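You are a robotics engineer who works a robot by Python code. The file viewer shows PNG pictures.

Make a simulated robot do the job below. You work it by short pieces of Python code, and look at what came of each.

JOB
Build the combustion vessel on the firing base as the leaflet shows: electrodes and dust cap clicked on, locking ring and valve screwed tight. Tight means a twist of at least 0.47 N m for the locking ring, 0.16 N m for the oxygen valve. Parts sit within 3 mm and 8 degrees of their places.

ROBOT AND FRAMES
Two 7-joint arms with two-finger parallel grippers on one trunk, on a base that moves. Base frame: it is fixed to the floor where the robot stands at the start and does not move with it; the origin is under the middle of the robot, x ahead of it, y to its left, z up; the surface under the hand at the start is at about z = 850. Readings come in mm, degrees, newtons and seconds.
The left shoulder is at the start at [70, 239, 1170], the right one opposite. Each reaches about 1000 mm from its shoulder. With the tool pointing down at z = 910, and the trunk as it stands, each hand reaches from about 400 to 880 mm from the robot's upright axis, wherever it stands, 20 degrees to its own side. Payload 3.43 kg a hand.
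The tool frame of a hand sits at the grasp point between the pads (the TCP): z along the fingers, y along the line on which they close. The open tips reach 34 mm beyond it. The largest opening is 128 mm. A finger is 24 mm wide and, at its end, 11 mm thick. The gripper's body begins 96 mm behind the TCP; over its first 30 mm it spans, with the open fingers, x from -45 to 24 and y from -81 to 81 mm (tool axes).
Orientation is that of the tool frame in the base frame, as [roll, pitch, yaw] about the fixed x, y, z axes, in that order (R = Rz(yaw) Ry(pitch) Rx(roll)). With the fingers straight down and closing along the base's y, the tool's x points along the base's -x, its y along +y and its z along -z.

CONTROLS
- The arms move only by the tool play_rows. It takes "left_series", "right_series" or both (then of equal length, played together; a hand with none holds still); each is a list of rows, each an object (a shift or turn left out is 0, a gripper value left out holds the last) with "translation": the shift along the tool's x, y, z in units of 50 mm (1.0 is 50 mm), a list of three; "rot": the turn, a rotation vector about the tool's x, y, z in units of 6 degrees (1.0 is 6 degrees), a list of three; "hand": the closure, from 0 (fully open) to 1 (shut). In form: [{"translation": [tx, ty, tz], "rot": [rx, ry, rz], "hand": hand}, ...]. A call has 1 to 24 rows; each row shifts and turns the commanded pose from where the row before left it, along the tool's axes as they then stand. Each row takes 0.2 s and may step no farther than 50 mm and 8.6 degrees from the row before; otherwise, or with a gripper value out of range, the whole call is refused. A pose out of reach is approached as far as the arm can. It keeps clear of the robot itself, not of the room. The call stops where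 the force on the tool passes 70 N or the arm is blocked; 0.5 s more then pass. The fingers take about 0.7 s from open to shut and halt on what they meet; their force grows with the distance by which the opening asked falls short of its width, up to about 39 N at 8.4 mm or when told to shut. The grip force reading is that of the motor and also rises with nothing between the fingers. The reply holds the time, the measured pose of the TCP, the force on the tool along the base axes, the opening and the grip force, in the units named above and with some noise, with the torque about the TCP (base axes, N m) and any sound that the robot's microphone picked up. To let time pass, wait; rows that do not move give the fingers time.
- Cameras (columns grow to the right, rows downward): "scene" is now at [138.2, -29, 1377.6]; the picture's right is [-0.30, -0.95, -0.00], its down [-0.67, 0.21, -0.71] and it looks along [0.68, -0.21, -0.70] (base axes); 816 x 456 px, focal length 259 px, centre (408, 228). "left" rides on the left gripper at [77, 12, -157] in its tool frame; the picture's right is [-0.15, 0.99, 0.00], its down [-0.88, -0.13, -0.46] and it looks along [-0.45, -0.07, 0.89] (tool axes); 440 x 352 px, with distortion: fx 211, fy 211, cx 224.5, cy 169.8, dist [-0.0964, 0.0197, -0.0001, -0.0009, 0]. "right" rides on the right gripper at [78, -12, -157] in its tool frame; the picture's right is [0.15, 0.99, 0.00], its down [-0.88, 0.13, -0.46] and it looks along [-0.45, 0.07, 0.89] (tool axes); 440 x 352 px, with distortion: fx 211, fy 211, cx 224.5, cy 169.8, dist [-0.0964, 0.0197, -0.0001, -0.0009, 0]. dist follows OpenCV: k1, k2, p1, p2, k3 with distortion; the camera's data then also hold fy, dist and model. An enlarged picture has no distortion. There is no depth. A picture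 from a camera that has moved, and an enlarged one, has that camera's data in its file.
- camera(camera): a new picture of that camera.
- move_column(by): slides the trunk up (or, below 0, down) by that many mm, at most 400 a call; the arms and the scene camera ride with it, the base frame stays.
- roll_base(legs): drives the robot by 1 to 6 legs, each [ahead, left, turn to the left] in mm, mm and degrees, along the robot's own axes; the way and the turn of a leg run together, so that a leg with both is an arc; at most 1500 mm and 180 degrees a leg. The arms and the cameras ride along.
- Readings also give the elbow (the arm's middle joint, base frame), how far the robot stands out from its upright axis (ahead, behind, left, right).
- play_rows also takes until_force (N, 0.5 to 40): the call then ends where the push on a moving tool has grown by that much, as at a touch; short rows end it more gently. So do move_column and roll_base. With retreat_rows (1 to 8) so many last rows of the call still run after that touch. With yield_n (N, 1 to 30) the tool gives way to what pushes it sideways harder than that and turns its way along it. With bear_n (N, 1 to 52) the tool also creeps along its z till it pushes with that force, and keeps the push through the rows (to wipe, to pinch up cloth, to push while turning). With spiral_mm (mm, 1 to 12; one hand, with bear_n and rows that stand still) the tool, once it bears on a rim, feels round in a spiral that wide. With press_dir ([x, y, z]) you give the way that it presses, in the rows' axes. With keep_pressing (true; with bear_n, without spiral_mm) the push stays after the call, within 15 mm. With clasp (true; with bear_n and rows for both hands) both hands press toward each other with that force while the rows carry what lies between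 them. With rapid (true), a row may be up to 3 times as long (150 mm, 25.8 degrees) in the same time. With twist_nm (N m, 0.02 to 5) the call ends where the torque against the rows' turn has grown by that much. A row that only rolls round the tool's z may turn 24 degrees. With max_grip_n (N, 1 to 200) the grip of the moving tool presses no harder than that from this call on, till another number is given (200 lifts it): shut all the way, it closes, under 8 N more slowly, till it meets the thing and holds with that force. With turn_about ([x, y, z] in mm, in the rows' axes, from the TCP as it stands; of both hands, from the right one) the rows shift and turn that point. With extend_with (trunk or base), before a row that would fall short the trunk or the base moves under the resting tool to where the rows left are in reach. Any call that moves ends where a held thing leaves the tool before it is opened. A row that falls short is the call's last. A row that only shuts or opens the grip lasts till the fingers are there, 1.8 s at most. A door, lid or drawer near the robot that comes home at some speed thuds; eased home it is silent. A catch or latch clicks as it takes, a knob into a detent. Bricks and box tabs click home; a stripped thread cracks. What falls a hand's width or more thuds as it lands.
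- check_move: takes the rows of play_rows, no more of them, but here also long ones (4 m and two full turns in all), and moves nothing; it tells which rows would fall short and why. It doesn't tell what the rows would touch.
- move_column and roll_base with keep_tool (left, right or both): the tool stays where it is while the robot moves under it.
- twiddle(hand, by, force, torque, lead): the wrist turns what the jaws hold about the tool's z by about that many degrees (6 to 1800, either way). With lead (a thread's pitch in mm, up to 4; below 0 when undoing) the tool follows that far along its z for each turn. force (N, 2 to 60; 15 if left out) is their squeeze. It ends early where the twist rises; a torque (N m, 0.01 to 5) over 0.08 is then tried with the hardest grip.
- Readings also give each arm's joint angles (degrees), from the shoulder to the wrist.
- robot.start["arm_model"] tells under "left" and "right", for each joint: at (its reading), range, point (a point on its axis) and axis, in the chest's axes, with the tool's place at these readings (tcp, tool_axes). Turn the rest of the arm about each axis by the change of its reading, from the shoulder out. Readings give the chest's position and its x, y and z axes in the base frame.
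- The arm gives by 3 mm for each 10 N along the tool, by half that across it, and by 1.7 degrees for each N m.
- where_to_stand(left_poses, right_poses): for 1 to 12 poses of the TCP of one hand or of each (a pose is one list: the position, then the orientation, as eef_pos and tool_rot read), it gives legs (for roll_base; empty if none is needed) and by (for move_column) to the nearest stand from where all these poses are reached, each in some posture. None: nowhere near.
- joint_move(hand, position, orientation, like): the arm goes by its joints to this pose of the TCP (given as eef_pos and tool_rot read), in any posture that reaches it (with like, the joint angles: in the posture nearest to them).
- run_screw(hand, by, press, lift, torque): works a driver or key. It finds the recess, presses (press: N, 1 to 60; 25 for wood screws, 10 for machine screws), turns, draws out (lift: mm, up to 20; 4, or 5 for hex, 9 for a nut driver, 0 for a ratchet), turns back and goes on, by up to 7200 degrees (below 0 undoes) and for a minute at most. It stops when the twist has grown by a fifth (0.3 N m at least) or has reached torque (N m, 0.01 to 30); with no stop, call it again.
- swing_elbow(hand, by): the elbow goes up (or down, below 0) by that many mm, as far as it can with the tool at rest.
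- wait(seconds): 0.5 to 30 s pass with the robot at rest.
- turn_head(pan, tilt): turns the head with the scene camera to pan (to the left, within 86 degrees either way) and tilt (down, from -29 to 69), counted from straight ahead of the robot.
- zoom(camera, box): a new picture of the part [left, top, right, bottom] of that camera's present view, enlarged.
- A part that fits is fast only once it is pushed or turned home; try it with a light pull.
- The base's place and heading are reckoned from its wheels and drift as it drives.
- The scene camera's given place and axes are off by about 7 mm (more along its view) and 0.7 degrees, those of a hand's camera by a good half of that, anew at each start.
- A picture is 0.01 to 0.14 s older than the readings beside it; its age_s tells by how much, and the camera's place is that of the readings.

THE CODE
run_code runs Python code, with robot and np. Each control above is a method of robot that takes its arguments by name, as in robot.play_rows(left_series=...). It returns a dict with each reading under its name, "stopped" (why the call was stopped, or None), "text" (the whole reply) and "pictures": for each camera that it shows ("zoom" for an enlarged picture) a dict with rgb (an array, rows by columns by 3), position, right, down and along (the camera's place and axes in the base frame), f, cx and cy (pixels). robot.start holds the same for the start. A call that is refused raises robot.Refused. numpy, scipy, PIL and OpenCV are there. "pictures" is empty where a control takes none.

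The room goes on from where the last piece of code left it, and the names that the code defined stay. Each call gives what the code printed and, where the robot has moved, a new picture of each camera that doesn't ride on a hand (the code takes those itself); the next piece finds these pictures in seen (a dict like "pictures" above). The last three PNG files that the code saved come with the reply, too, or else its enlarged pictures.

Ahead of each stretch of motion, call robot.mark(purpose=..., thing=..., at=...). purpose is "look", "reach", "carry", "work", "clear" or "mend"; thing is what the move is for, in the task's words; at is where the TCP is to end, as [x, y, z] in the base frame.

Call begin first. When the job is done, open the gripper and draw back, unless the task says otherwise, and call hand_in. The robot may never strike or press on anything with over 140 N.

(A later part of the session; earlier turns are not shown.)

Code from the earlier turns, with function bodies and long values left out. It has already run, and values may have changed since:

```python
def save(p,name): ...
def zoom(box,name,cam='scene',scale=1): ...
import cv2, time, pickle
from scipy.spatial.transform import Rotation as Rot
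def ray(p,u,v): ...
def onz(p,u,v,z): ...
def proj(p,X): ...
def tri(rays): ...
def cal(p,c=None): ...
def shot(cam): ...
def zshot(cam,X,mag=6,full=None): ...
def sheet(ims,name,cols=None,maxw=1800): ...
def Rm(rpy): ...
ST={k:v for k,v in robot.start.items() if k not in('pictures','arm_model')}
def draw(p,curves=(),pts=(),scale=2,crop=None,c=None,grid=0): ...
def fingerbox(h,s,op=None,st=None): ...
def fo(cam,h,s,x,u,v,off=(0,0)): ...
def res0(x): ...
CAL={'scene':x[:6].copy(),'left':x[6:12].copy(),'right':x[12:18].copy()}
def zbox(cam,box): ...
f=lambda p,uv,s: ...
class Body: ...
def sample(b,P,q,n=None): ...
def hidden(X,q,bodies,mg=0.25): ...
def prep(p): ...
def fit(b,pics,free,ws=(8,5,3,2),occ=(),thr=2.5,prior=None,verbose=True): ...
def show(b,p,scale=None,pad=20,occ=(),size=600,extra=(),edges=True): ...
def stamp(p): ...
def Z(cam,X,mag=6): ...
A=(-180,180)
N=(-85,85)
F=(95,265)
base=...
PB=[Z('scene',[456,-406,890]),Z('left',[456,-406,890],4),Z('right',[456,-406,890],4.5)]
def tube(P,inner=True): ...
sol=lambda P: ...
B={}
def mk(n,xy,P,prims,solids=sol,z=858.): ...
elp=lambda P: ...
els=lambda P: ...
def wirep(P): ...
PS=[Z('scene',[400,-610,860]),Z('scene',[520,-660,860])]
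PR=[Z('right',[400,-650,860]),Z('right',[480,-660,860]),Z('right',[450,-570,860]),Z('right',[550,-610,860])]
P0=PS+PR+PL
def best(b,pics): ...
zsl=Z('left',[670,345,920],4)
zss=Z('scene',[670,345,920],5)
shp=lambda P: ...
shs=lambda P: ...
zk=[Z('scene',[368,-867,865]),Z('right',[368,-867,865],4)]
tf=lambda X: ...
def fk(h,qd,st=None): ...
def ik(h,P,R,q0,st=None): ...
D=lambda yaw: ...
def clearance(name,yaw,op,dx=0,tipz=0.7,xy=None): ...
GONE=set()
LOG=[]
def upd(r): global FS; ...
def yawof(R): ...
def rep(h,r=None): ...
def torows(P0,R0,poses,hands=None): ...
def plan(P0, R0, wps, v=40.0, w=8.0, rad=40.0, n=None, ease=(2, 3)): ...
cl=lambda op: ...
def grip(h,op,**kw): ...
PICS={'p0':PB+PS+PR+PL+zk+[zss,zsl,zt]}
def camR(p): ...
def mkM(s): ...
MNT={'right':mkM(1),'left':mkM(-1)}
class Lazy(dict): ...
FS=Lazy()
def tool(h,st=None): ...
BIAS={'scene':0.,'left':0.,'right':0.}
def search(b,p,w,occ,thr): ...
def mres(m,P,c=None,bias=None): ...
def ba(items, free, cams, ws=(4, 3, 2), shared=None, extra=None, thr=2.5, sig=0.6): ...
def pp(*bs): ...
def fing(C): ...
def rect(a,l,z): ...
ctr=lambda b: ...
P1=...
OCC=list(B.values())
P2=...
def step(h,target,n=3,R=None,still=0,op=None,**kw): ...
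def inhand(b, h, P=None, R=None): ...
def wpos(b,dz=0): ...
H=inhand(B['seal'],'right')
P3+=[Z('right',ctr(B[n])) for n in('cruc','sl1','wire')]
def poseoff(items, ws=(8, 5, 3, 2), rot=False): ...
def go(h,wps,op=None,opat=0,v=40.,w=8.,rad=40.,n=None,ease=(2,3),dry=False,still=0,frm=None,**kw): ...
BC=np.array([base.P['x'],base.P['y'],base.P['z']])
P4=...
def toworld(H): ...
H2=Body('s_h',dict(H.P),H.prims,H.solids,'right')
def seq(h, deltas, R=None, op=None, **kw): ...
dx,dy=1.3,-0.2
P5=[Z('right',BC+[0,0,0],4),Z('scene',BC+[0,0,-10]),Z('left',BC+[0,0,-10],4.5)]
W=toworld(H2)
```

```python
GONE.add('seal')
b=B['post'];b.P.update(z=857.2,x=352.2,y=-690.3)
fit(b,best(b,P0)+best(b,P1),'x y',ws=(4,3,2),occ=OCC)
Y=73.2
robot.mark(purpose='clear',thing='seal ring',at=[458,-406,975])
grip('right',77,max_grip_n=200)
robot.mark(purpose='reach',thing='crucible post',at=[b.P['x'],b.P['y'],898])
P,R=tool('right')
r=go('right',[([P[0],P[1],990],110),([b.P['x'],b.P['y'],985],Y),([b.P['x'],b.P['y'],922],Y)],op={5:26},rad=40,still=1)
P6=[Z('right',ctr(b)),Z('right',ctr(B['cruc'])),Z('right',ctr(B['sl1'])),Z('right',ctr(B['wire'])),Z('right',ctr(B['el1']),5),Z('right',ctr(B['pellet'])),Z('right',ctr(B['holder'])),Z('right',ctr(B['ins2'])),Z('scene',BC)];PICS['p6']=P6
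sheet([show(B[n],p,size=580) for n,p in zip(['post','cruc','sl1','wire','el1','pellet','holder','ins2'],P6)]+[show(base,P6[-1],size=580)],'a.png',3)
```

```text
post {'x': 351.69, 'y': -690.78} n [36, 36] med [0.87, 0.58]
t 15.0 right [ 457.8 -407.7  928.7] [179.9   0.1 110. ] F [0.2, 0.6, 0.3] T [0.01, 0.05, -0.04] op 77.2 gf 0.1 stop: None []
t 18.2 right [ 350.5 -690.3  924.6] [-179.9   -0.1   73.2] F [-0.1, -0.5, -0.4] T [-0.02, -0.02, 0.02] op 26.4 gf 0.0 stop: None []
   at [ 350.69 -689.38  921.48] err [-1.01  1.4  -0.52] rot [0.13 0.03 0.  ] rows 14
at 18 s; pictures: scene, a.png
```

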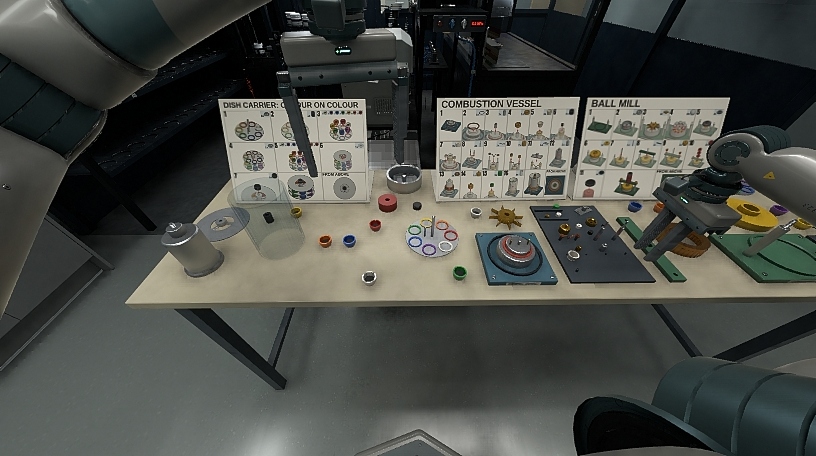

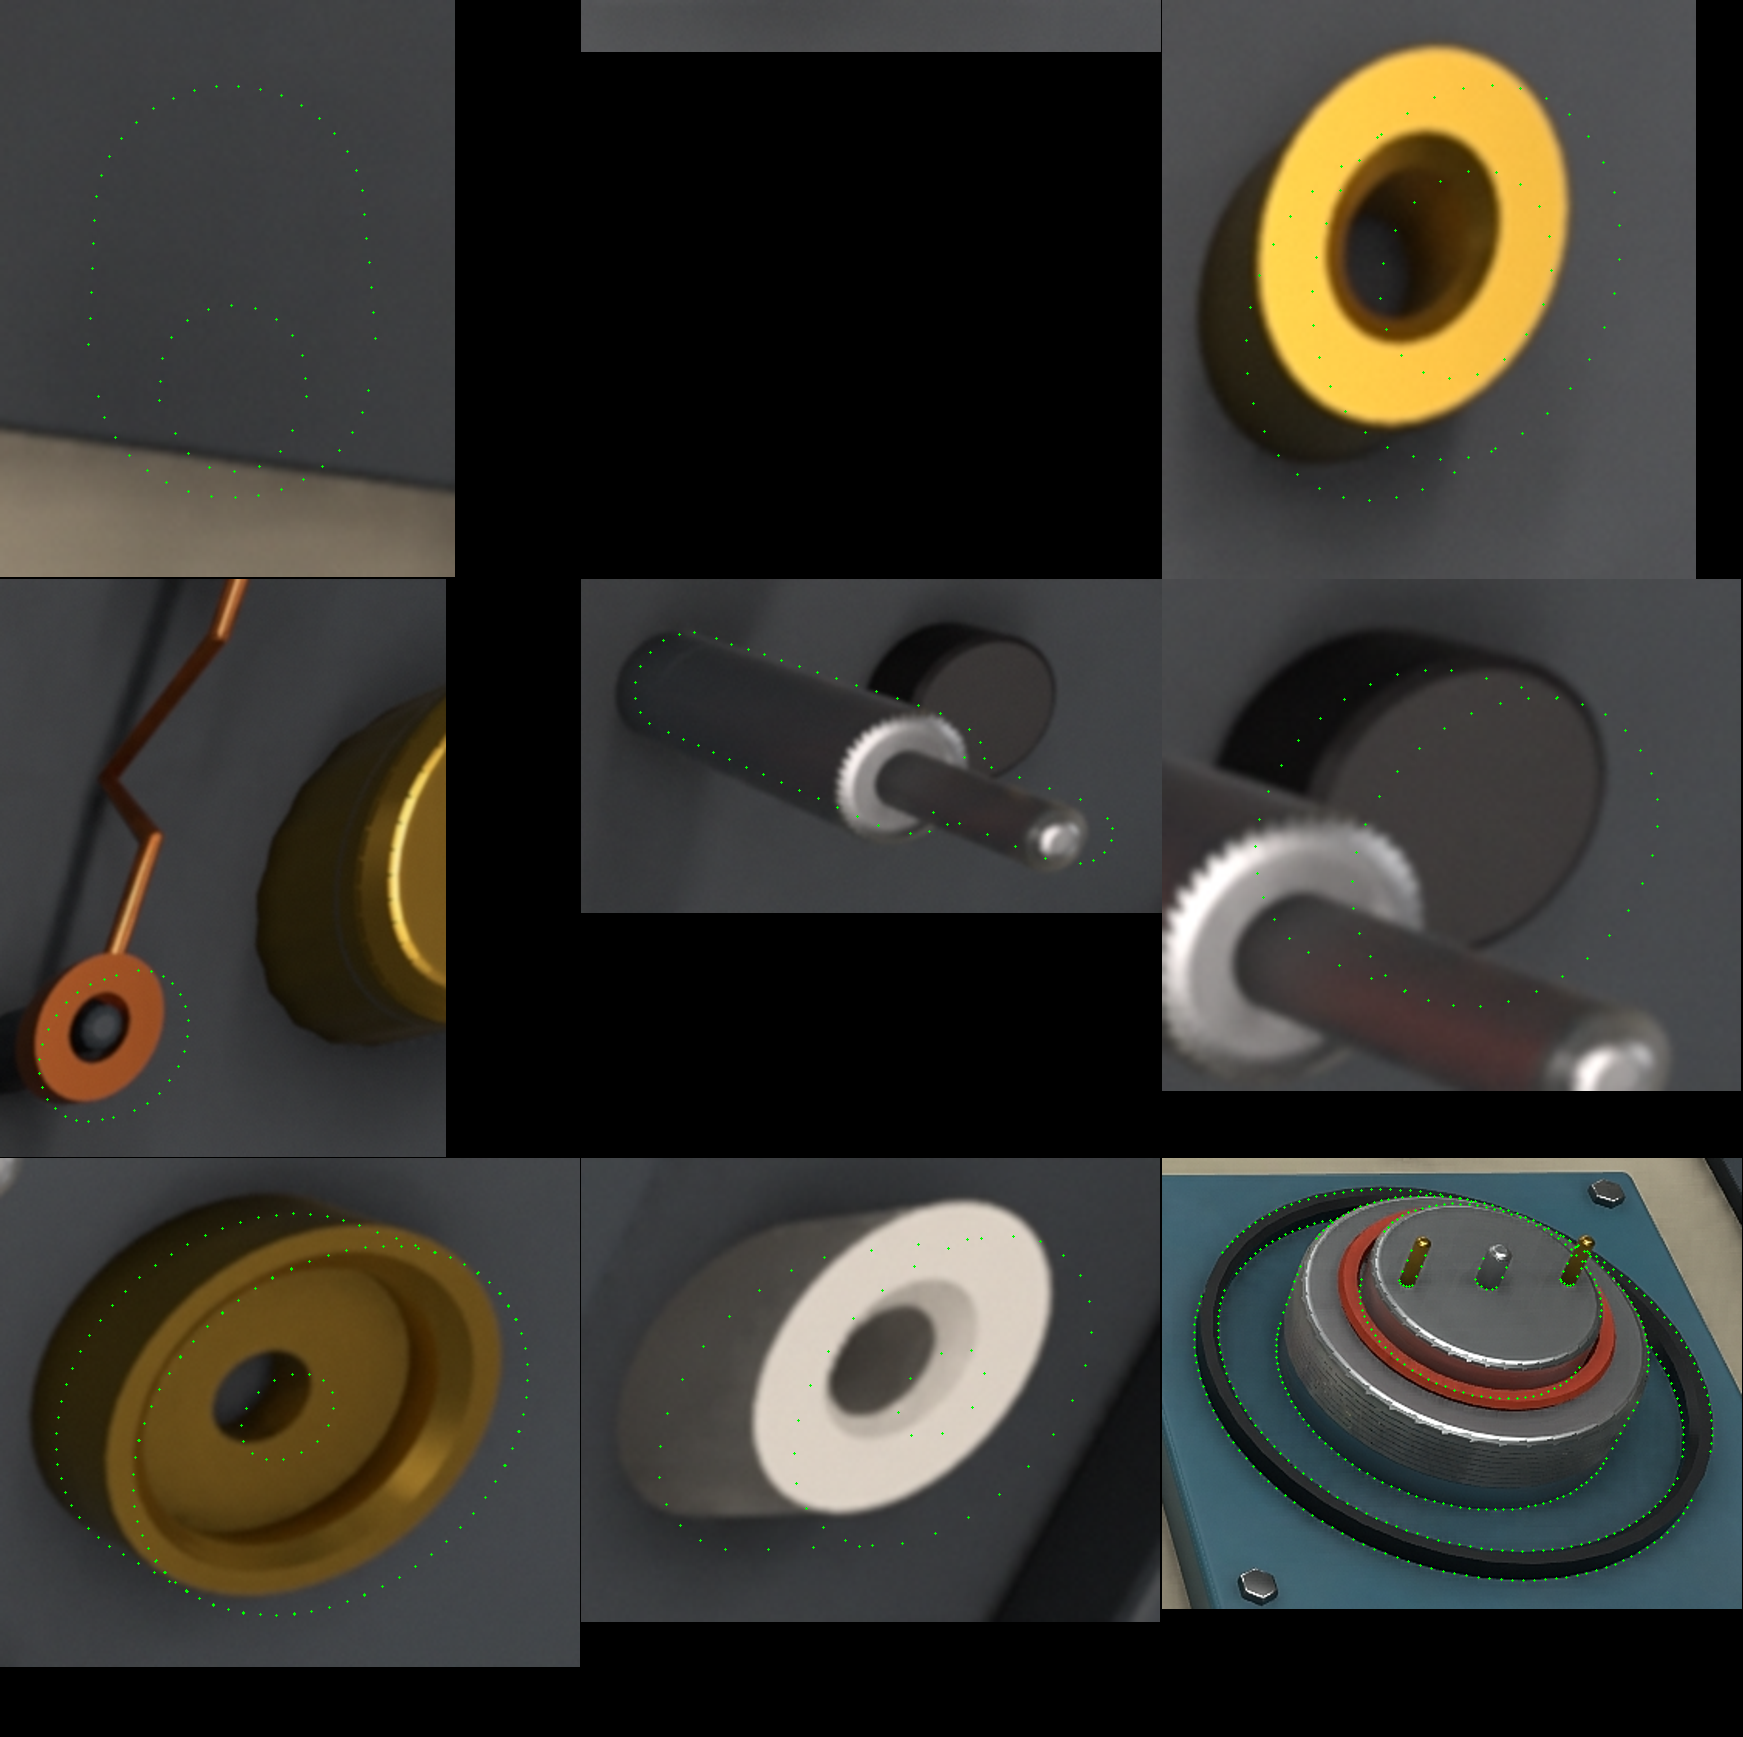

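```python
sheet([draw(FS['right'],pts=[ctr(b)],scale=3)],'a.png')
z=Z('scene',ctr(b),5);sheet([draw(z,pts=[ctr(b)],curves=[fingerbox('right',1),fingerbox('right',-1)],scale=1.8)],'b.png')
```

```text
at 18 s; pictures: a.png, b.png
```

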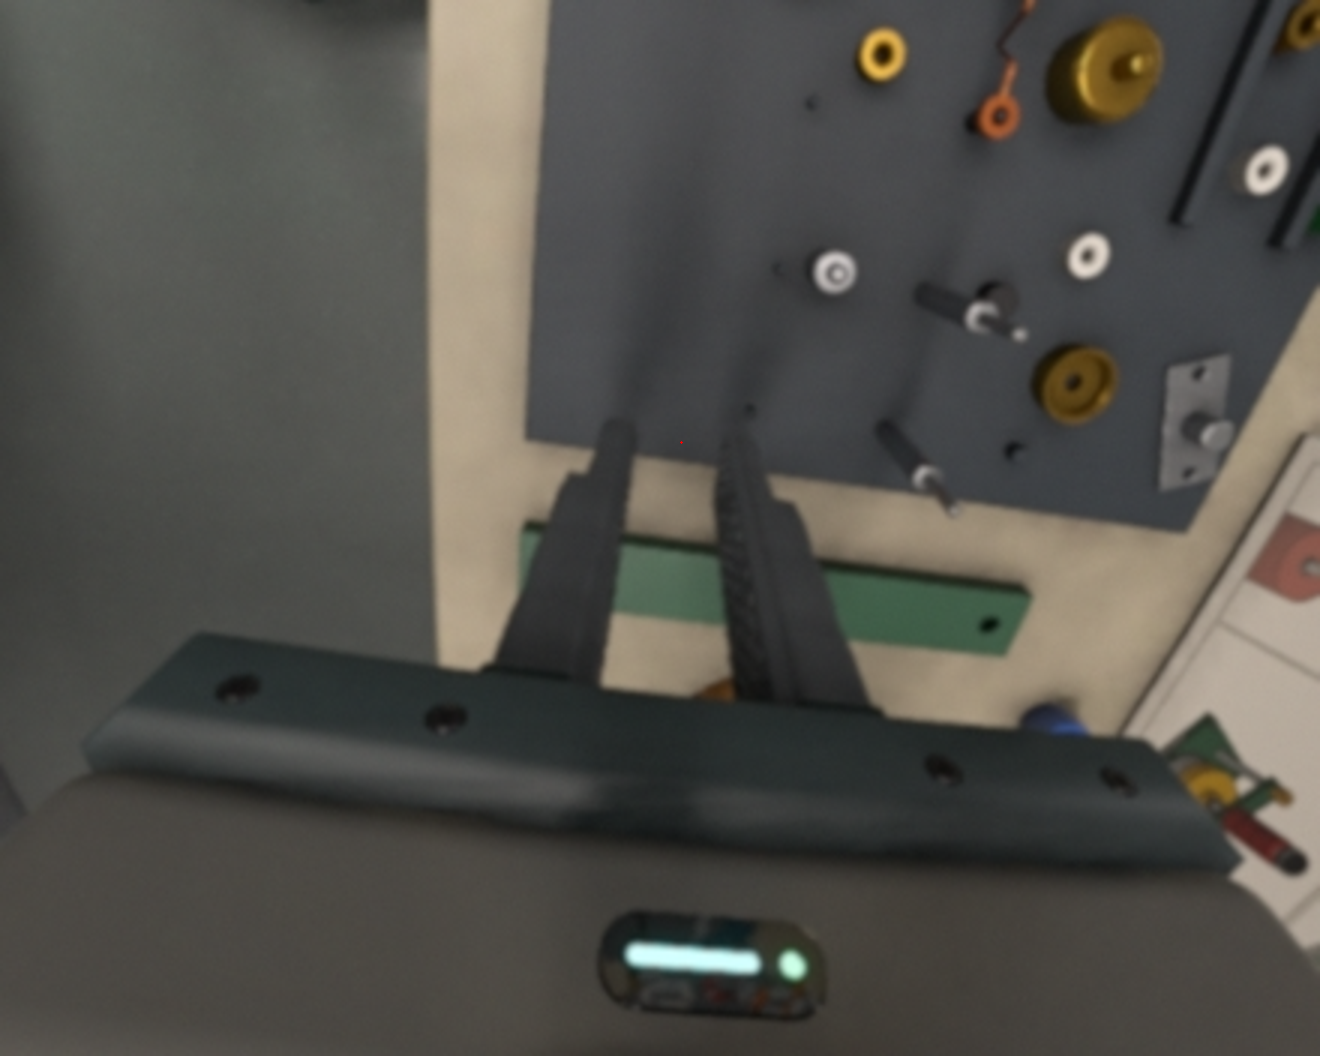

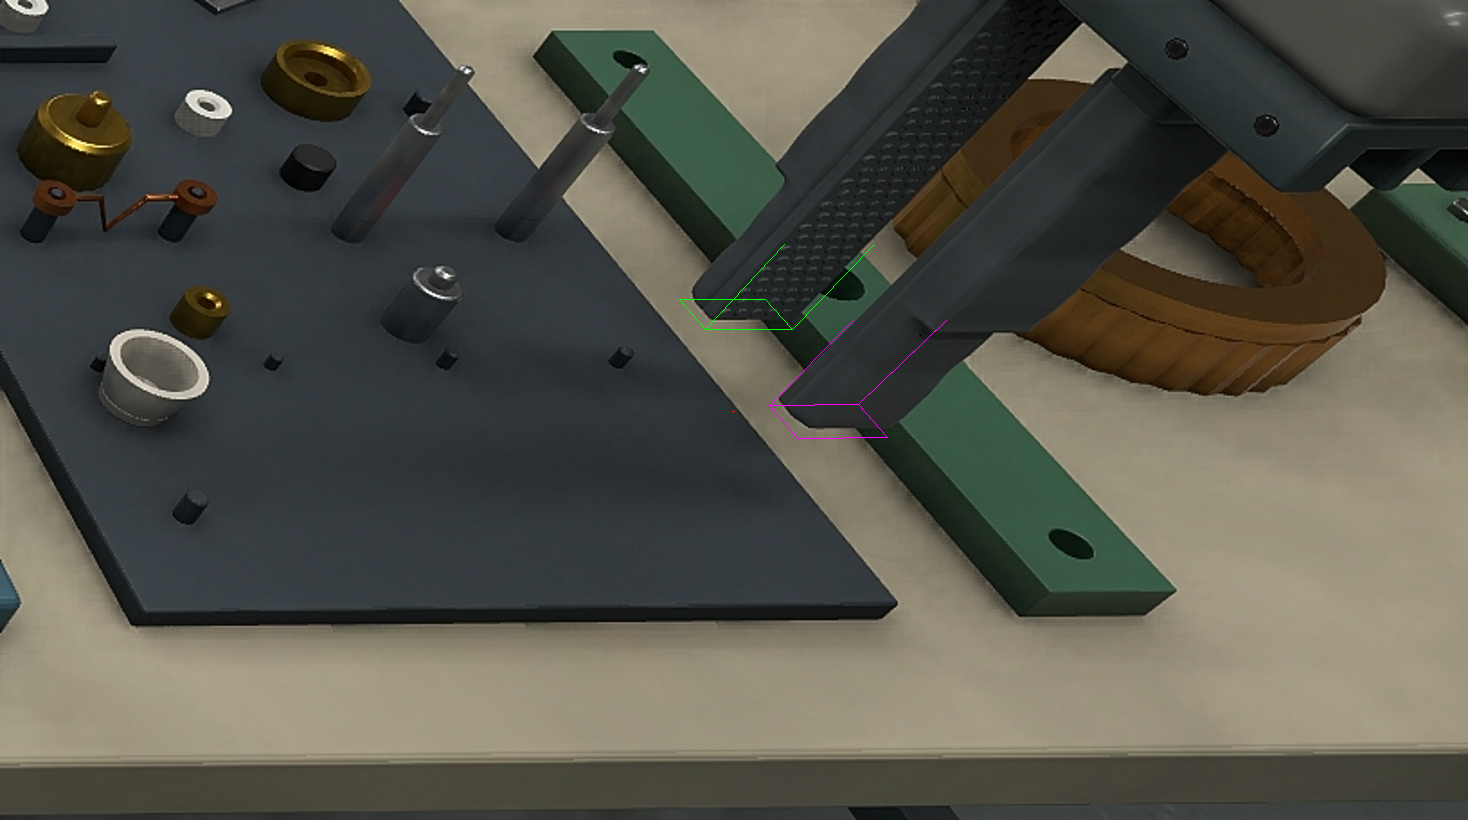

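```python
for i,l in enumerate(LOG):print(i,l['time_s'],l['right_eef_pos'],l['right_tool_rot'])
OFF={}
def cal(p,c=None):
    d=(CAL[p['cam']]+OFF.get(p.get('key'),0)) if c is None else c
    if 'R' not in p:p['R']=camR(p)
    R=p['R'];R2=R@Rot.from_rotvec(np.radians(d[:3])).as_matrix()
    q=dict(p);q['position']=np.array(p['position'])+R@d[3:6];q['right'],q['down'],q['along']=R2.T;del q['R']
    return q
def byreading(p,l):
    q=dict(p);q.pop('R',None);h=p['cam']
    q['tool']={k:(np.array(l[k+'_eef_pos'],float),Rm(l[k+'_tool_rot'])) for k in('left','right')};q['op']={k:l[k+'_opening'] for k in('left','right')}
    q['given']=(np.array(p['position']),camR(p))
    if h!='scene':
        P,R=q['tool'][h];q['position']=P+R@MNT[h][0];q['right'],q['down'],q['along']=(R@MNT[h][1]).T
    q['key']=(h,l['time_s']);return q
def ba(items,free,cams,ws=(4,3,2),shared=None,extra=None,thr=2.5,sig=.6,offp={'right':(.1,1.),'left':(.04,.3),'scene':(.03,.4)},fixoff=()):
    from scipy.optimize._numdiff import approx_derivative,group_columns
    from scipy.sparse import csr_matrix
    shared=shared or {};keys=[[(b,k)] for b,ks in free.items() for k in ks.split()]+list(shared.values())
    v0=np.array([k[0][0].P[k[0][1]] for k in keys]);nk=len(keys);oks=sorted({p['key'] for b,p,o in items if 'key' in p and p['key'] not in fixoff});no=nk+7*len(cams)
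    for w in ws:
        M=[search(b,p,w,[b]+[o for o in occ if o is not b],thr) for b,p,occ in items];M=[m for m in M if m['ok'].sum()>3]
        def un(x):
            PP={m['b']:dict(m['b'].P) for m in M}
            for ks,v in zip(keys,x):
                for b,k in ks:PP.setdefault(b,dict(b.P))[k]=v
            C=dict(CAL);Bi=dict(BIAS);O=dict(OFF)
            for i,c in enumerate(cams):C[c]=x[nk+7*i:nk+7*i+6];Bi[c]=x[nk+7*i+6]
            for i,k in enumerate(oks):O[k]=x[no+6*i:no+6*i+6]
            return PP,C,Bi,O
        def f(x):
            PP,C,Bi,O=un(x);r=[mres(m,PP[m['b']],C[m['p']['cam']]+O.get(m['p'].get('key'),0),Bi[m['p']['cam']]) for m in M]+[(x[:nk]-v0)/3*sig]
            for k in oks:r.append(O[k]/np.repeat(offp[k[0]],3)*sig*2)
            for i,c in enumerate(cams):r.append(x[nk+7*i:nk+7*i+7]/[.5,.5,.5,5,5,5,1]*sig)
            if extra:r.append(extra(C)*sig*2)
            return np.concatenate(r)
        x0=np.concatenate([[k[0][0].P[k[0][1]] for k in keys]]+[np.r_[CAL[c],BIAS[c]] for c in cams]+[OFF.get(k,np.zeros(6)) for k in oks])
        n=len(f(x0));Sp=np.zeros((n,len(x0)),bool);i0=0
        for m in M:
            k=int(m['ok'].sum())
            for j,ks in enumerate(keys):
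                if any(b is m['b'] for b,_ in ks):Sp[i0:i0+k,j]=True
            if m['p']['cam'] in cams:i=cams.index(m['p']['cam']);Sp[i0:i0+k,nk+7*i:nk+7*i+7]=True
            if m['p'].get('key') in oks:i=oks.index(m['p']['key']);Sp[i0:i0+k,no+6*i:no+6*i+6]=True
            i0+=k
        Sp[i0:i0+nk,:nk]=np.eye(nk,dtype=bool);i1=i0+nk+6*len(oks);Sp[i0+nk:i1,no:]=np.eye(6*len(oks),dtype=bool);Sp[i1:,nk:no]=True
        Ss=csr_matrix(Sp);gr=group_columns(Ss);x=x0.copy()
        for it in range(3):
            r=f(x);J=approx_derivative(f,x,method='2-point',abs_step=1e-3,sparsity=(Ss,gr),f0=r).toarray();dx=np.zeros(len(x))
            for _ in range(8):
                W=1/(1+((r+J@dx)/max(w/4,.6))**2);W[i0:]=1;Hh=J.T@(J*W[:,None]);dx=-np.linalg.solve(Hh,J.T@(W*r))
            x=x+dx
            if np.abs(dx).max()<.02:break
        PP,C,Bi,O=un(x)
        for b,P in PP.items():b.P.update({k:float(v) for k,v in P.items()})
        for c in cams:CAL[c]=C[c].copy();BIAS[c]=float(Bi[c])
        for k in oks:OFF[k]=O[k].copy()
    for i,c in enumerate(cams):print(c,CAL[c],round(BIAS[c],2))
    for k in oks:
        p=[p for b,p,o in items if p.get('key')==k][0];R=camR(p);q=cal(p);q0=cal(p,CAL[k[0]]);X=q0['position']+q0['along']*210
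        print(k,'rot',R@OFF[k][:3],'t',R@OFF[k][3:],'at 210',q['position']+q['along']*210-X,'given-read',(p['given'][0]+p['given'][1][:,2]*210-p['position']-p['along']*210) if 'given' in p else '')
    print([(m['b'].name,m['p']['cam'][0],round(float(np.median(np.abs(mres(m,m['b'].P)))),2)) for m in M]);return M
b=B['post'];X=onz(cal(FS['right']),836/3,272/3,880);print(X);b.P.update(x=X[0],y=X[1],r=6,h=19,r2=3,h2=24)
P6[0]=Z('right',ctr(b));P6+=[Z('scene',ctr(b)),Z('right',ctr(B['ins1'])),Z('right',[549,-715,862]),Z('right',ctr(B['el2']),5),Z('right',ctr(B['valve']))]
R1=[byreading(p,LOG[0]) for p in P1];R2=[byreading(p,LOG[1]) for p in P2];R3=[byreading(p,LOG[4]) for p in P3];R4=[byreading(p,LOG[5]) for p in P4];R5=[byreading(p,LOG[6]) for p in P5];R6=[byreading(p,LOG[8]) for p in P6]
# start each stop's offset from a translation-only fit
def initoff(items):
    d,e=poseoff(items,ws=(16,10,6,3,2));p=items[0][1];OFF[p['key']]=OFF.get(p['key'],np.zeros(6))+np.r_[0,0,0,camR(p).T@d[:3]];print(p['key'],d[:3],round(e,2))
I1=[(B['cruc'],R1[1]),(B['sl1'],R1[1]),(B['wire'],R1[2]),(B['ins2'],R1[3]),(B['seal'],R1[0])]
I2=[(B['cruc'],R2[1]),(B['sl1'],R2[2]),(B['wire'],R2[3]),(B['seal'],R2[0])]
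I3=[(B['cruc'],R3[2]),(B['sl1'],R3[3]),(B['wire'],R3[4])]
I6=[(B['sl1'],R6[2]),(B['wire'],R6[3]),(B['holder'],R6[6]),(B['ins2'],R6[7]),(B['ins1'],R6[10])]
for I in(I1,I2,I3,I6,[(base,p) for p in R4[:3]],[(base,R5[0])]):initoff([(b_,p,[]) for b_,p in I])
```

```text
0 3.7 [386.4, -636.5, 975.8] [179.8, 0.0, 110.0]
1 5.6 [385.3, -640.9, 899.2] [180.0, 0.0, 110.1]
2 7.7 [391.2, -638.5, 892.2] [180.0, 0.1, 110.2]
3 8.2 [391.2, -638.4, 892.2] [180.0, 0.1, 110.2]
4 9.3 [387.1, -639.2, 892.0] [180.0, -0.1, 110.2]
5 12.3 [455.3, -406.9, 951.2] [179.8, 0.3, 110.0]
6 14.5 [457.4, -407.1, 928.5] [179.9, 0.2, 110.0]
7 15.0 [457.8, -407.7, 928.7] [179.9, 0.1, 110.0]
8 18.2 [350.5, -690.3, 924.6] [-179.9, -0.1, 73.2]
[ 406.09 -638.5   880.  ]
('right', 3.7) [ 0.58  0.3  -1.74] 0.23
('right', 5.6) [ 2.17  1.21 -1.85] 0.4
('right', 9.3) [ 1.84  0.6  -1.19] 0.43
('right', 18.2) [ 2.1  -0.71 -2.47] 0.28
('right', 12.3) [0.81 0.76 0.9 ] 0.83
('right', 14.5) [ 0.99  0.42 -1.24] 0.56
at 18 s; pictures: 161_zoom.png, 162_zoom.png, 163_zoom.png
```

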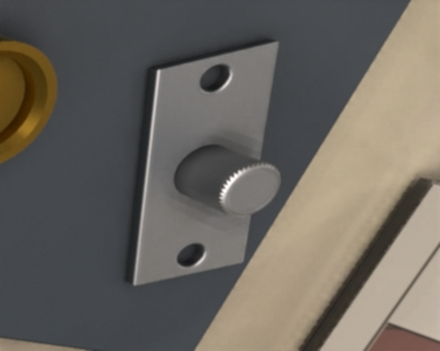

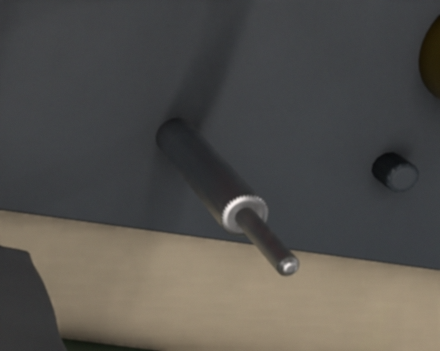

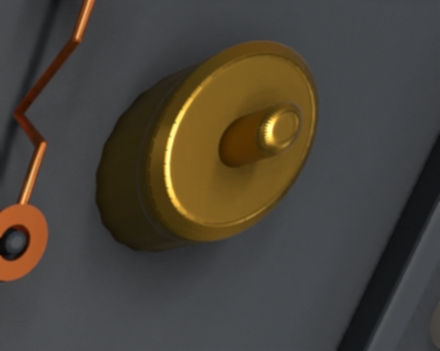

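```python
def bafp(P):
    L=rect(P['a'],P['l'],P['h'])
    for s in(-1,1):L.append(('c',P['rh'],P['h'],*A,0,s*P['sp']))
    return L+[('c',P['rk'],P['h'],*N),('s',P['rk'],P['h'],P['rk'],P['hk']-.7),('c',P['rk']-.2,P['hk']-.3,*F)]
mk('baffle',(550.3,-716.3),dict(yaw=6.5,a=11,l=26,h=2.5,r=28,rh=2.7,sp=21,rk=6,hk=15),bafp,lambda P:[(P['rk'],0,P['hk']-.5)],z=857.2)
B['holder'].prims=lambda P:[('c',P['r'],P['h'],*A),('c',P['r'],0,*N),('s',P['r'],0,P['r'],P['h']),('c',P['ri'],P['h'],*A),('c',P['rh'],P['hf'],*A)]
B['holder'].P.update(ri=11.8)
for n in('el1','el2','sl2','cap'):B[n].P.update(z=857.2,x=B[n].P['x']+1.2,y=B[n].P['y']-1.3)
for n in('el1','el2'):B[n].P.update(r=4.4,r2=2)
fit(B['baffle'],[R6[11],PS[1]],'x y yaw a l h rh sp rk hk',ws=(8,5,3,2))
fit(B['post'],[R6[0],R6[9]],'x y r h r2 h2',ws=(8,5,3,2))
fit(B['el1'],[R6[4],R1[5],PS[0]],'x y r h r2 h2 tx ty',ws=(6,4,3,2))
fit(B['el2'],[R6[12],R1[5],PS[0]],'x y r h r2 h2 tx ty',ws=(6,4,3,2))
fit(B['holder'],[R6[6],PS[1],PR[1]],'x y r h ri rh hf',ws=(4,3,2))
fit(B['valve'],[R6[13],R1[2],PS[1]],'x y r h r2 h2',ws=(4,3,2))
sheet([show(B[n],p,size=440) for n,p in[('baffle',R6[11]),('baffle',PS[1]),('post',R6[0]),('post',R6[9]),('el1',R6[4]),('el2',R6[12]),('el2',PS[0]),('holder',R6[6]),('holder',PS[1]),('valve',R6[13]),('valve',PS[1])]],'a.png',4)
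sheet([draw(R5[0],scale=3)],'b.png')
```

```text
baffle {'x': 550.49, 'y': -715.39, 'yaw': 6.59, 'a': 11.87, 'l': 25.91, 'h': 2.64, 'rh': 2.83, 'sp': 20.96, 'rk': 5.87, 'hk': 15.87} n [133, 66] med [0.12, 0.33]
post {'x': 407.45, 'y': -639.53, 'r': 5.35, 'h': 17.55, 'r2': 3.98, 'h2': 20.09} n [34, 30] med [0.83, 0.59]
el1 {'x': 443.34, 'y': -654.46, 'r': 4.28, 'h': 46.19, 'r2': 1.91, 'h2': 66.86, 'tx': 0.46, 'ty': 0.43} n [57, 50, 50] med [0.25, 0.36, 0.44]
el2 {'x': 429.15, 'y': -702.14, 'r': 4.41, 'h': 46.26, 'r2': 1.93, 'h2': 67.79, 'tx': 0.17, 'ty': -0.12} n [60, 68, 50] med [0.3, 0.23, 0.26]
holder {'x': 496.78, 'y': -691.12, 'r': 13.47, 'h': 10.72, 'ri': 11.64, 'rh': 3.38, 'hf': 5.78} n [181, 76, 71] med [0.08, 0.18, 0.18]
valve {'x': 494.51, 'y': -594.16, 'r': 13.37, 'h': 15.79, 'r2': 2.41, 'h2': 23.46} n [73, 83, 50] med [0.57, 0.43, 0.34]
at 18 s; pictures: a.png, b.png
```

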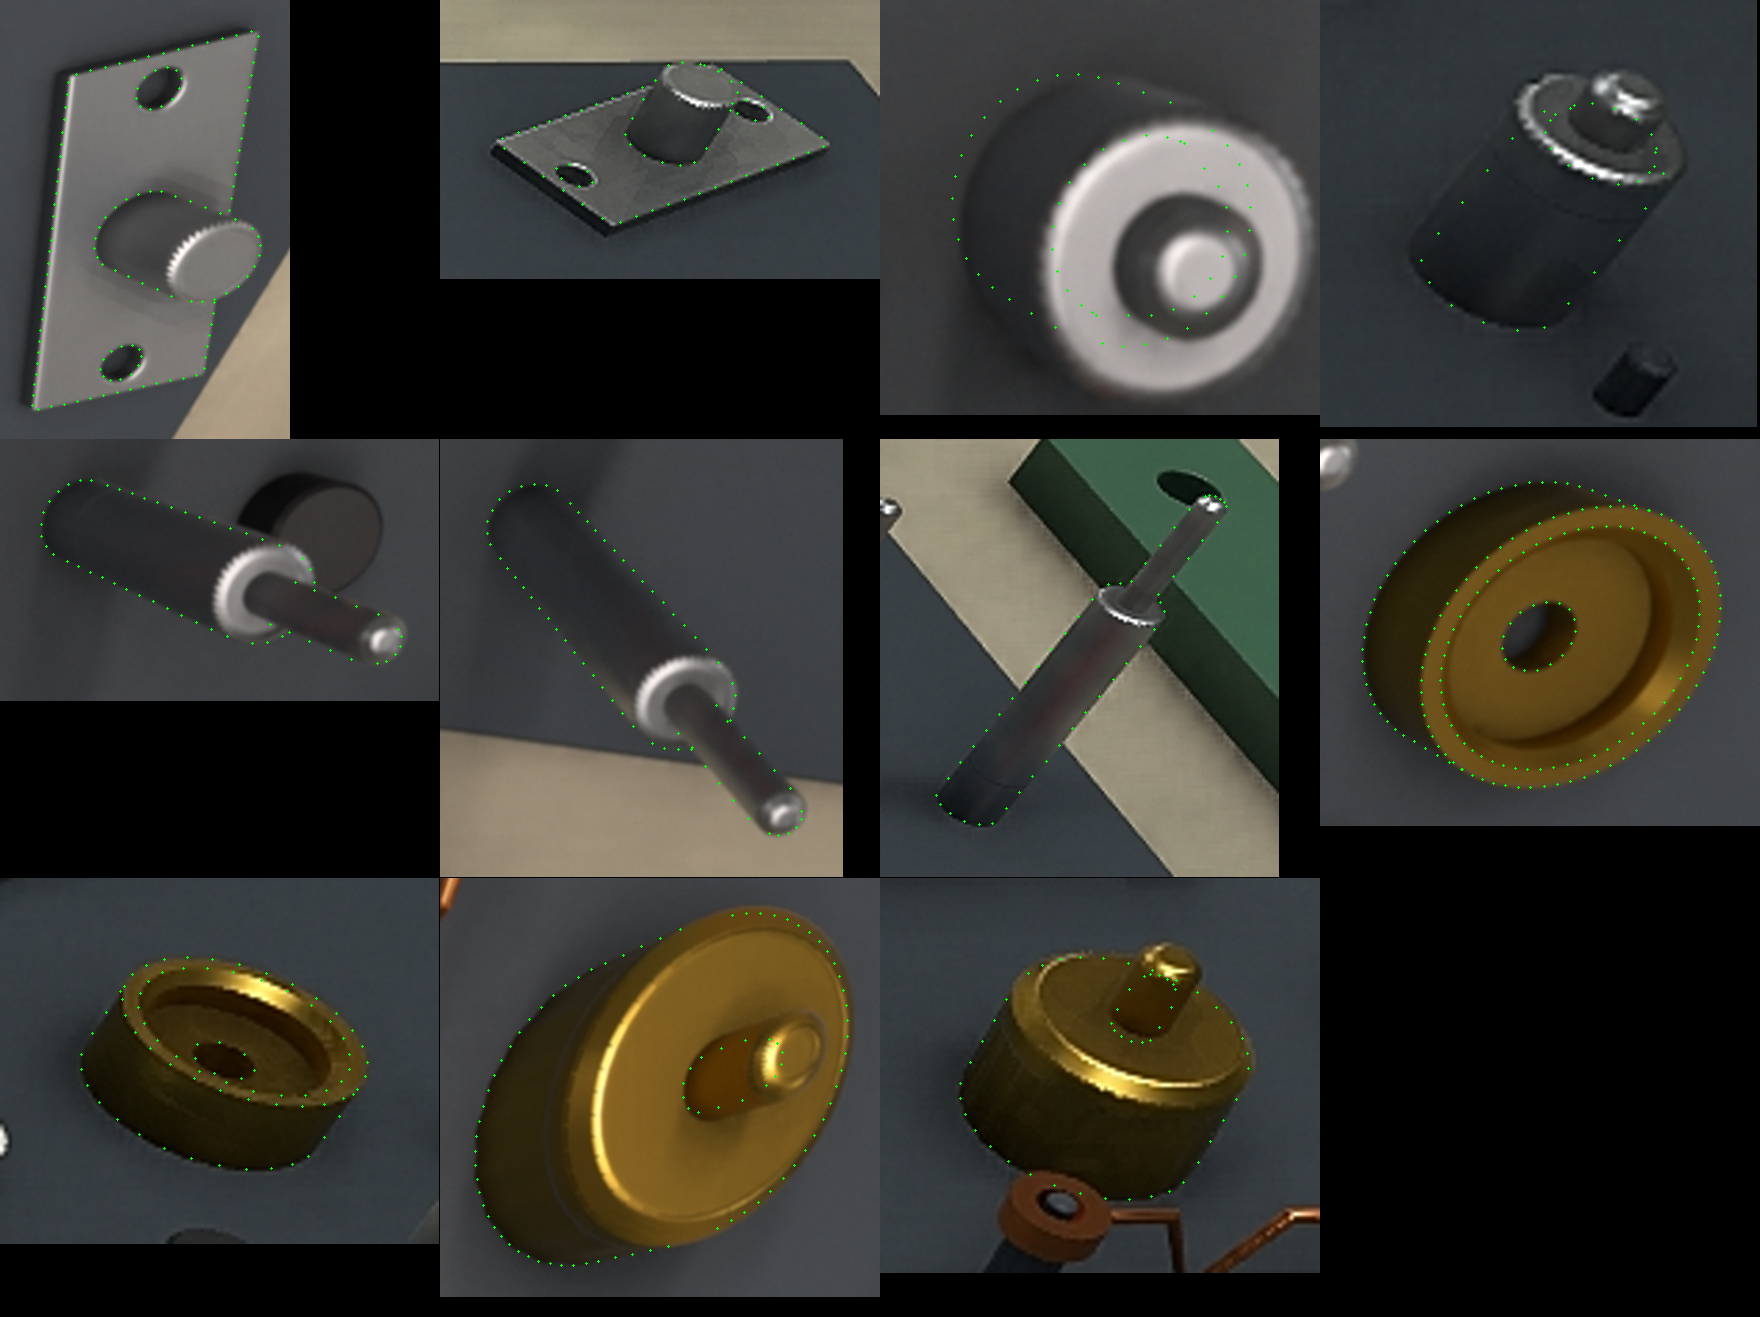

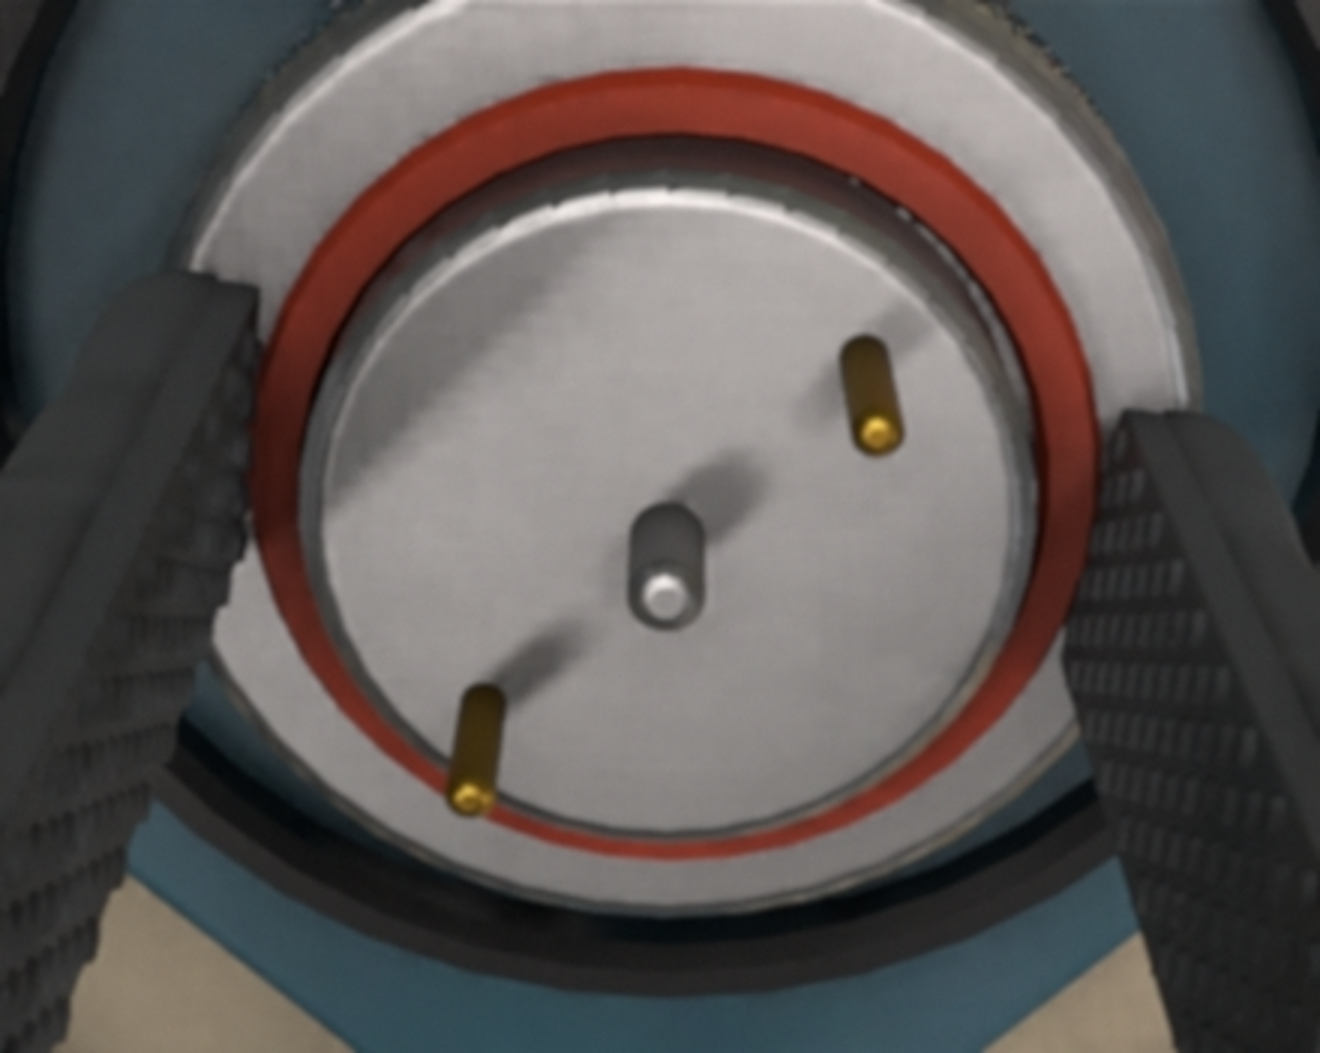

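```python
b=B['post'];b.P.update(x=407.6,y=-639.7,r=6,h=20,r2=2.9,h2=25)
b.prims=lambda P:[('c',P['r']-.3,P['h']-.2,*A),('c',P['r'],0,*N),('s',P['r'],0,P['r'],P['h']-1),('s',P['r2'],P['h'],P['r2'],P['h2']-1.3),('c',P['r2'],P['h'],*N),('c',P['r2'],P['h2']-1.3,*F)]
fit(b,[R6[0],R6[9]],'x y',ws=(8,5));fit(b,[R6[0],R6[9]],'x y r h r2 h2',ws=(4,3,2))
B['valve'].P.update(h=18,r=13.2,r2=2.7,h2=26)
B['valve'].prims=lambda P:[('c',P['r']-.2,P['h']-1.5,*F),('c',P['r'],0,*N),('s',P['r'],0,P['r'],P['h']-4),('s',P['r2'],P['h'],P['r2'],P['h2']-1),('c',P['r2'],P['h'],*N),('c',P['r2'],P['h2']-1,*F)]
def basep(P):
    L=[('c',P['rbt'],0,70,290),('c',P['rst'],-P['hb'],70,290),('c',P['ro'],-P['hp']+P['hr'],*F),('c',P['ro'],-P['hp'],*N),('c',P['rit'],-P['hp']+P['hr'],*N),('c',P['ri'],-P['hp'],*F),('c',P['rs'],-P['hp'],-70,70)]
    for s in(-1,1):L+=[('s',P['pr'],1,P['pr'],P['pl']-1.5,0,s*P['sp']),('c',P['pr'],0,*N,0,s*P['sp']),('c',P['pr'],P['pl']-1.2,*F,0,s*P['sp'])]
    return L+[('s',P['cr'],1,P['cr'],P['cl']-1.5),('c',P['cr'],0,*N),('c',P['cr'],P['cl']-1.3,*F)]
base.prims=basep;base.P.update(rbt=27.1,rst=42.7,rit=61,pl=15,cl=12)
base.solids=lambda P:[(P['rb'],-P['hb']-1,-1.5),(P['rs'],-P['hp'],-P['hb']-1.5)]
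p0key=lambda ps:[dict(p,key=(p['cam'],0.0)) for p in ps]
R0=p0key(P0);RB=p0key(PB);RK=p0key(zk)
IT=[(base,p,[]) for p in RB+[R1[4]]+R4+R5+[R6[8]]]+[(b_,p,OCC) for b_,p in I1+I2+I3+I6]
for n in('seal','cruc','sl1','wire','valve','ins1','ins2','holder','pellet','el1','el2'):IT+=[(B[n],p,OCC) for p in best(B[n],R0)]
IT+=[(B[n],p,OCC) for n,p in[('baffle',R6[11]),('baffle',R0[1]),('post',R6[0]),('post',R6[9]),('el1',R6[4]),('el1',R1[5]),('el2',R1[5]),('el2',R6[12]),('valve',R6[13]),('valve',R1[2])]]
IT+=[(B['lock'],p,[]) for p in RK]+[(B['shell'],p,[]) for p in p0key([zss,zsl])]
FREE={base:'x y z yaw rbt rst hb rs hp ro ri rit hr pr pl cr cl sp',B['seal']:'x y r ri h',B['cruc']:'x y r ri r0 h',B['sl1']:'x y r h ri',B['wire']:'x y z yaw r h sp',B['valve']:'x y r h r2 h2',B['ins1']:'x y r h',B['ins2']:'x y r h ri',B['holder']:'x y r h ri rh hf',B['pellet']:'x y r h',B['lock']:'x y z r rt ri h',B['shell']:'x y z rf hf r h rn hn rt ht',B['baffle']:'x y yaw a l h rh sp rk hk',B['post']:'x y r h r2 h2',B['el1']:'x y r h r2 h2',B['el2']:'x y r h r2 h2'}
SH={'trayz':[(B[n],'z') for n in('seal','cruc','sl1','valve','ins1','ins2','holder','pellet','baffle','post','el1','el2')]}
t=time.time();M=ba(IT,FREE,['scene','left','right'],ws=(5,3,2),shared=SH,extra=fing);print(time.time()-t);pp(*FREE)
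sheet([show(b_,p,size=600) for b_,p in[(base,R4[0]),(base,R5[0]),(base,R6[8]),(B['post'],R6[0]),(B['post'],R6[9]),(B['valve'],R6[13])]],'a.png',3)
```

```text
post {'x': 408.37, 'y': -640.66} n [80, 42] med [0.51, 1.12]
post {'x': 408.44, 'y': -640.73, 'r': 6.01, 'h': 19.45, 'r2': 2.89, 'h2': 25.43} n [77, 40] med [0.39, 0.72]
scene [ 0.16  0.16 -0.06 -2.33  6.3   5.72] 0.23
left [ 0.3   0.27 -0.39 -5.39 -3.54  3.56] 0.06
right [ 0.22 -0.26 -0.04  0.57 -0.94  1.6 ] 0.72
('left', 0.0) rot [ 0. -0.  0.] t [0.02 0.13 0.01] at 210 [0.03 0.14 0.02] given-read 
('left', 12.3) rot [-0.  0. -0.] t [-0.01 -0.05  0.08] at 210 [-0.02 -0.05  0.08] given-read [-0.16 -0.1   0.02]
('left', 14.5) rot [-0. -0.  0.] t [ 0.01 -0.07  0.08] at 210 [ 0.02 -0.08  0.09] given-read [-0.24 -0.08  0.08]
('right', 0.0) rot [ 0.09 -0.08  0.03] t [-0.55 -1.15  0.78] at 210 [-0.3  -0.81  0.93] given-read 
('right', 3.7) rot [0.02 0.04 0.04] t [-0.43  0.02 -0.53] at 210 [-0.49  0.13 -0.59] given-read [ 0.64  0.2  -1.68]
('right', 5.6) rot [ 0.07 -0.01 -0.02] t [ 0.76  1.   -0.76] at 210 [ 0.75  1.22 -0.86] given-read [ 1.21  1.76 -1.5 ]
('right', 9.3) rot [ 0.02  0.01 -0.08] t [ 0.45  0.65 -0.18] at 210 [ 0.31  0.66 -0.22] given-read [ 1.62  0.12 -2.71]
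('right', 12.3) rot [ 0.04  0.05 -0.01] t [-0.26  0.52 -0.28] at 210 [-0.42  0.65 -0.37] given-read [ 0.07  1.53 -2.77]
('right', 14.5) rot [ 0.02  0.02 -0.01] t [-0.35  0.73  1.19] at 210 [-0.43  0.79  1.14] given-read [1.24 0.81 0.48]
('right', 18.2) rot [-0.   -0.01 -0.  ] t [ 0.94 -0.15 -1.51] at 210 [ 0.96 -0.16 -1.51] given-read [ 0.2   0.92 -3.12]
('scene', 0.0) rot [-0.01 -0.03 -0.01] t [-0.19  0.05 -0.17] at 210 [-0.13  0.01 -0.1 ] given-read 
('scene', 12.3) rot [ 0.    0.01 -0.  ] t [ 0.04 -0.22 -0.04] at 210 [ 0.01 -0.22 -0.07] given-read [0. 0. 0.]
('scene', 14.5) rot [ 0.01  0.01 -0.  ] t [ 0.07 -0.11 -0.01] at 210 [ 0.05 -0.1  -0.03] given-read [-0.01 -0.    0.  ]
('scene', 18.2) rot [-0.    0.01  0.  ] t [-0.01  0.01  0.11] at 210 [-0.04 -0.    0.08] given-read [ 0. -0. -0.]
[('base', 's', 0.31), ('base', 'l', 0.19), ('base', 'r', 0.26), ('base', 'r', 0.35), ('base', 'r', 0.38), ('base', 'r', 0.39), ('base', 'r', 0.34), ('base', 's', 0.29), ('base', 'l', 0.23), ('base', 'r', 0.39), ('base', 's', 0.29), ('base', 'l', 0.2), ('base', 's', 0.32), ('cruc', 'r', 0.05), ('sl1', 'r', 0.09), ('wire', 'r', 0.17), ('ins2', 'r', 0.16), ('seal', 'r', 0.53), ('cruc', 'r', 0.08), ('sl1', 'r', 0.07), ('wire', 'r', 0.13), ('seal', 'r', 0.33), ('cruc', 'r', 0.09), ('sl1', 'r', 0.1), ('wire', 'r', 0.15), ('sl1', 'r', 0.11), ('wire', 'r', 0.14), ('holder', 'r', 0.08), ('ins2', 'r', 0.12), ('ins1', 'r', 0.13), ('seal', 's', 0.3), ('seal', 'r', 0.24), ('cruc', 's', 0.17), ('cruc', 'r', 0.24), ('cruc', 'l', 0.09), ('sl1', 's', 0.19), ('sl1', 'r', 0.16), ('sl1', 'l', 0.1), ('wire', 's', 0.19), ('wire', 'r', 0.26), ('wire', 'l', 0.14), ('valve', 's', 0.22), ('valve', 'r', 0.28), ('valve', 'l', 0.21), ('ins1', 's', 0.15), ('ins2', 's', 0.27), ('ins2', 'r', 0.26), ('ins2', 'l', 0.23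), ('holder', 's', 0.16), ('holder', 'r', 0.16), ('pellet', 's', 0.15), ('pellet', 'r', 0.31), ('el1', 's', 0.35), ('el1', 'r', 0.22), ('el2', 's', 0.21), ('el2', 'r', 0.53), ('baffle', 'r', 0.1), ('baffle', 's', 0.18), ('post', 'r', 0.4), ('post', 's', 0.59), ('el1', 'r', 0.28), ('el1', 'r', 0.35), ('el2', 'r', 0.19), ('el2', 'r', 0.29), ('valve', 'r', 0.42), ('valve', 'r', 0.27), ('lock', 's', 0.2), ('lock', 'r', 0.13), ('shell', 's', 0.21), ('shell', 'l', 0.17)]
39.583616733551025
base {'yaw': -16.68, 'x': 456.89, 'y': -407.1, 'z': 906.04, 'rb': 28.63, 'hb': 12.15, 'rs': 44.33, 'hp': 38.49, 'ro': 66.23, 'ri': 60.35, 'hr': 5.47, 'pl': 14.81, 'pr': 1.88, 'cl': 12.2, 'cr': 2.96, 'sp': 21.01, 'ch': 1.0, 'w': 80.0, 'rbt': 26.81, 'rst': 41.95, 'rit': 61.07}
seal {'x': 388.48, 'y': -638.8, 'z': 856.62, 'r': 34.21, 'ri': 30.23, 'h': 3.9}
cruc {'x': 408.77, 'y': -544.35, 'z': 856.62, 'r': 12.52, 'ri': 9.95, 'r0': 8.34, 'h': 16.97}
sl1 {'x': 427.7, 'y': -582.51, 'z': 856.62, 'r': 6.02, 'h': 9.86, 'ri': 3.45}
wire {'yaw': -16.84, 'x': 464.93, 'y': -582.89, 'z': 870.44, 'r': 5.46, 'h': 4.12, 'sp': 21.01}
valve {'x': 494.2, 'y': -594.19, 'z': 856.62, 'r': 13.37, 'h': 17.63, 'r2': 3.41, 'h2': 25.35}
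ins1 {'x': 495.83, 'y': -647.11, 'z': 856.62, 'r': 6.51, 'h': 7.76, 'ri': 2.02}
ins2 {'x': 553.6, 'y': -626.47, 'z': 856.62, 'r': 6.53, 'h': 7.81, 'ri': 1.87}
holder {'x': 496.35, 'y': -691.16, 'z': 856.62, 'r': 13.45, 'h': 10.81, 'ri': 11.65, 'rh': 3.4, 'hf': 5.85}
pellet {'x': 465.92, 'y': -658.95, 'z': 856.62, 'r': 6.0, 'h': 9.07}
lock {'x': 370.33, 'y': -870.45, 'z': 848.44, 'r': 51.77, 'rt': 50.35, 'ri': 36.66, 'h': 29.5}
shell {'x': 673.11, 'y': 335.87, 'z': 850.77, 'rf': 41.95, 'hf': 7.85, 'r': 35.89, 'h': 107.34, 'rn': 14.69, 'hn': 127.9, 'rt': 2.88, 'ht': 139.55}
baffle {'yaw': 6.42, 'x': 550.21, 'y': -715.54, 'z': 856.62, 'a': 11.84, 'l': 25.85, 'h': 2.38, 'r': 28.0, 'rh': 2.87, 'sp': 20.94, 'rk': 5.89, 'hk': 15.6}
post {'x': 408.05, 'y': -640.77, 'z': 856.62, 'r': 5.99, 'h': 19.72, 'r2': 2.9, 'h2': 25.73}
el1 {'tx': 0.46, 'ty': 0.43, 'x': 443.03, 'y': -654.55, 'z': 856.62, 'r': 4.31, 'h': 46.23, 'r2': 1.89, 'h2': 66.93}
el2 {'tx': 0.17, 'ty': -0.12, 'x': 428.81, 'y': -702.19, 'z': 856.62, 'r': 4.42, 'h': 46.37, 'r2': 1.94, 'h2': 68.16}
at 18 s; pictures: a.png
```

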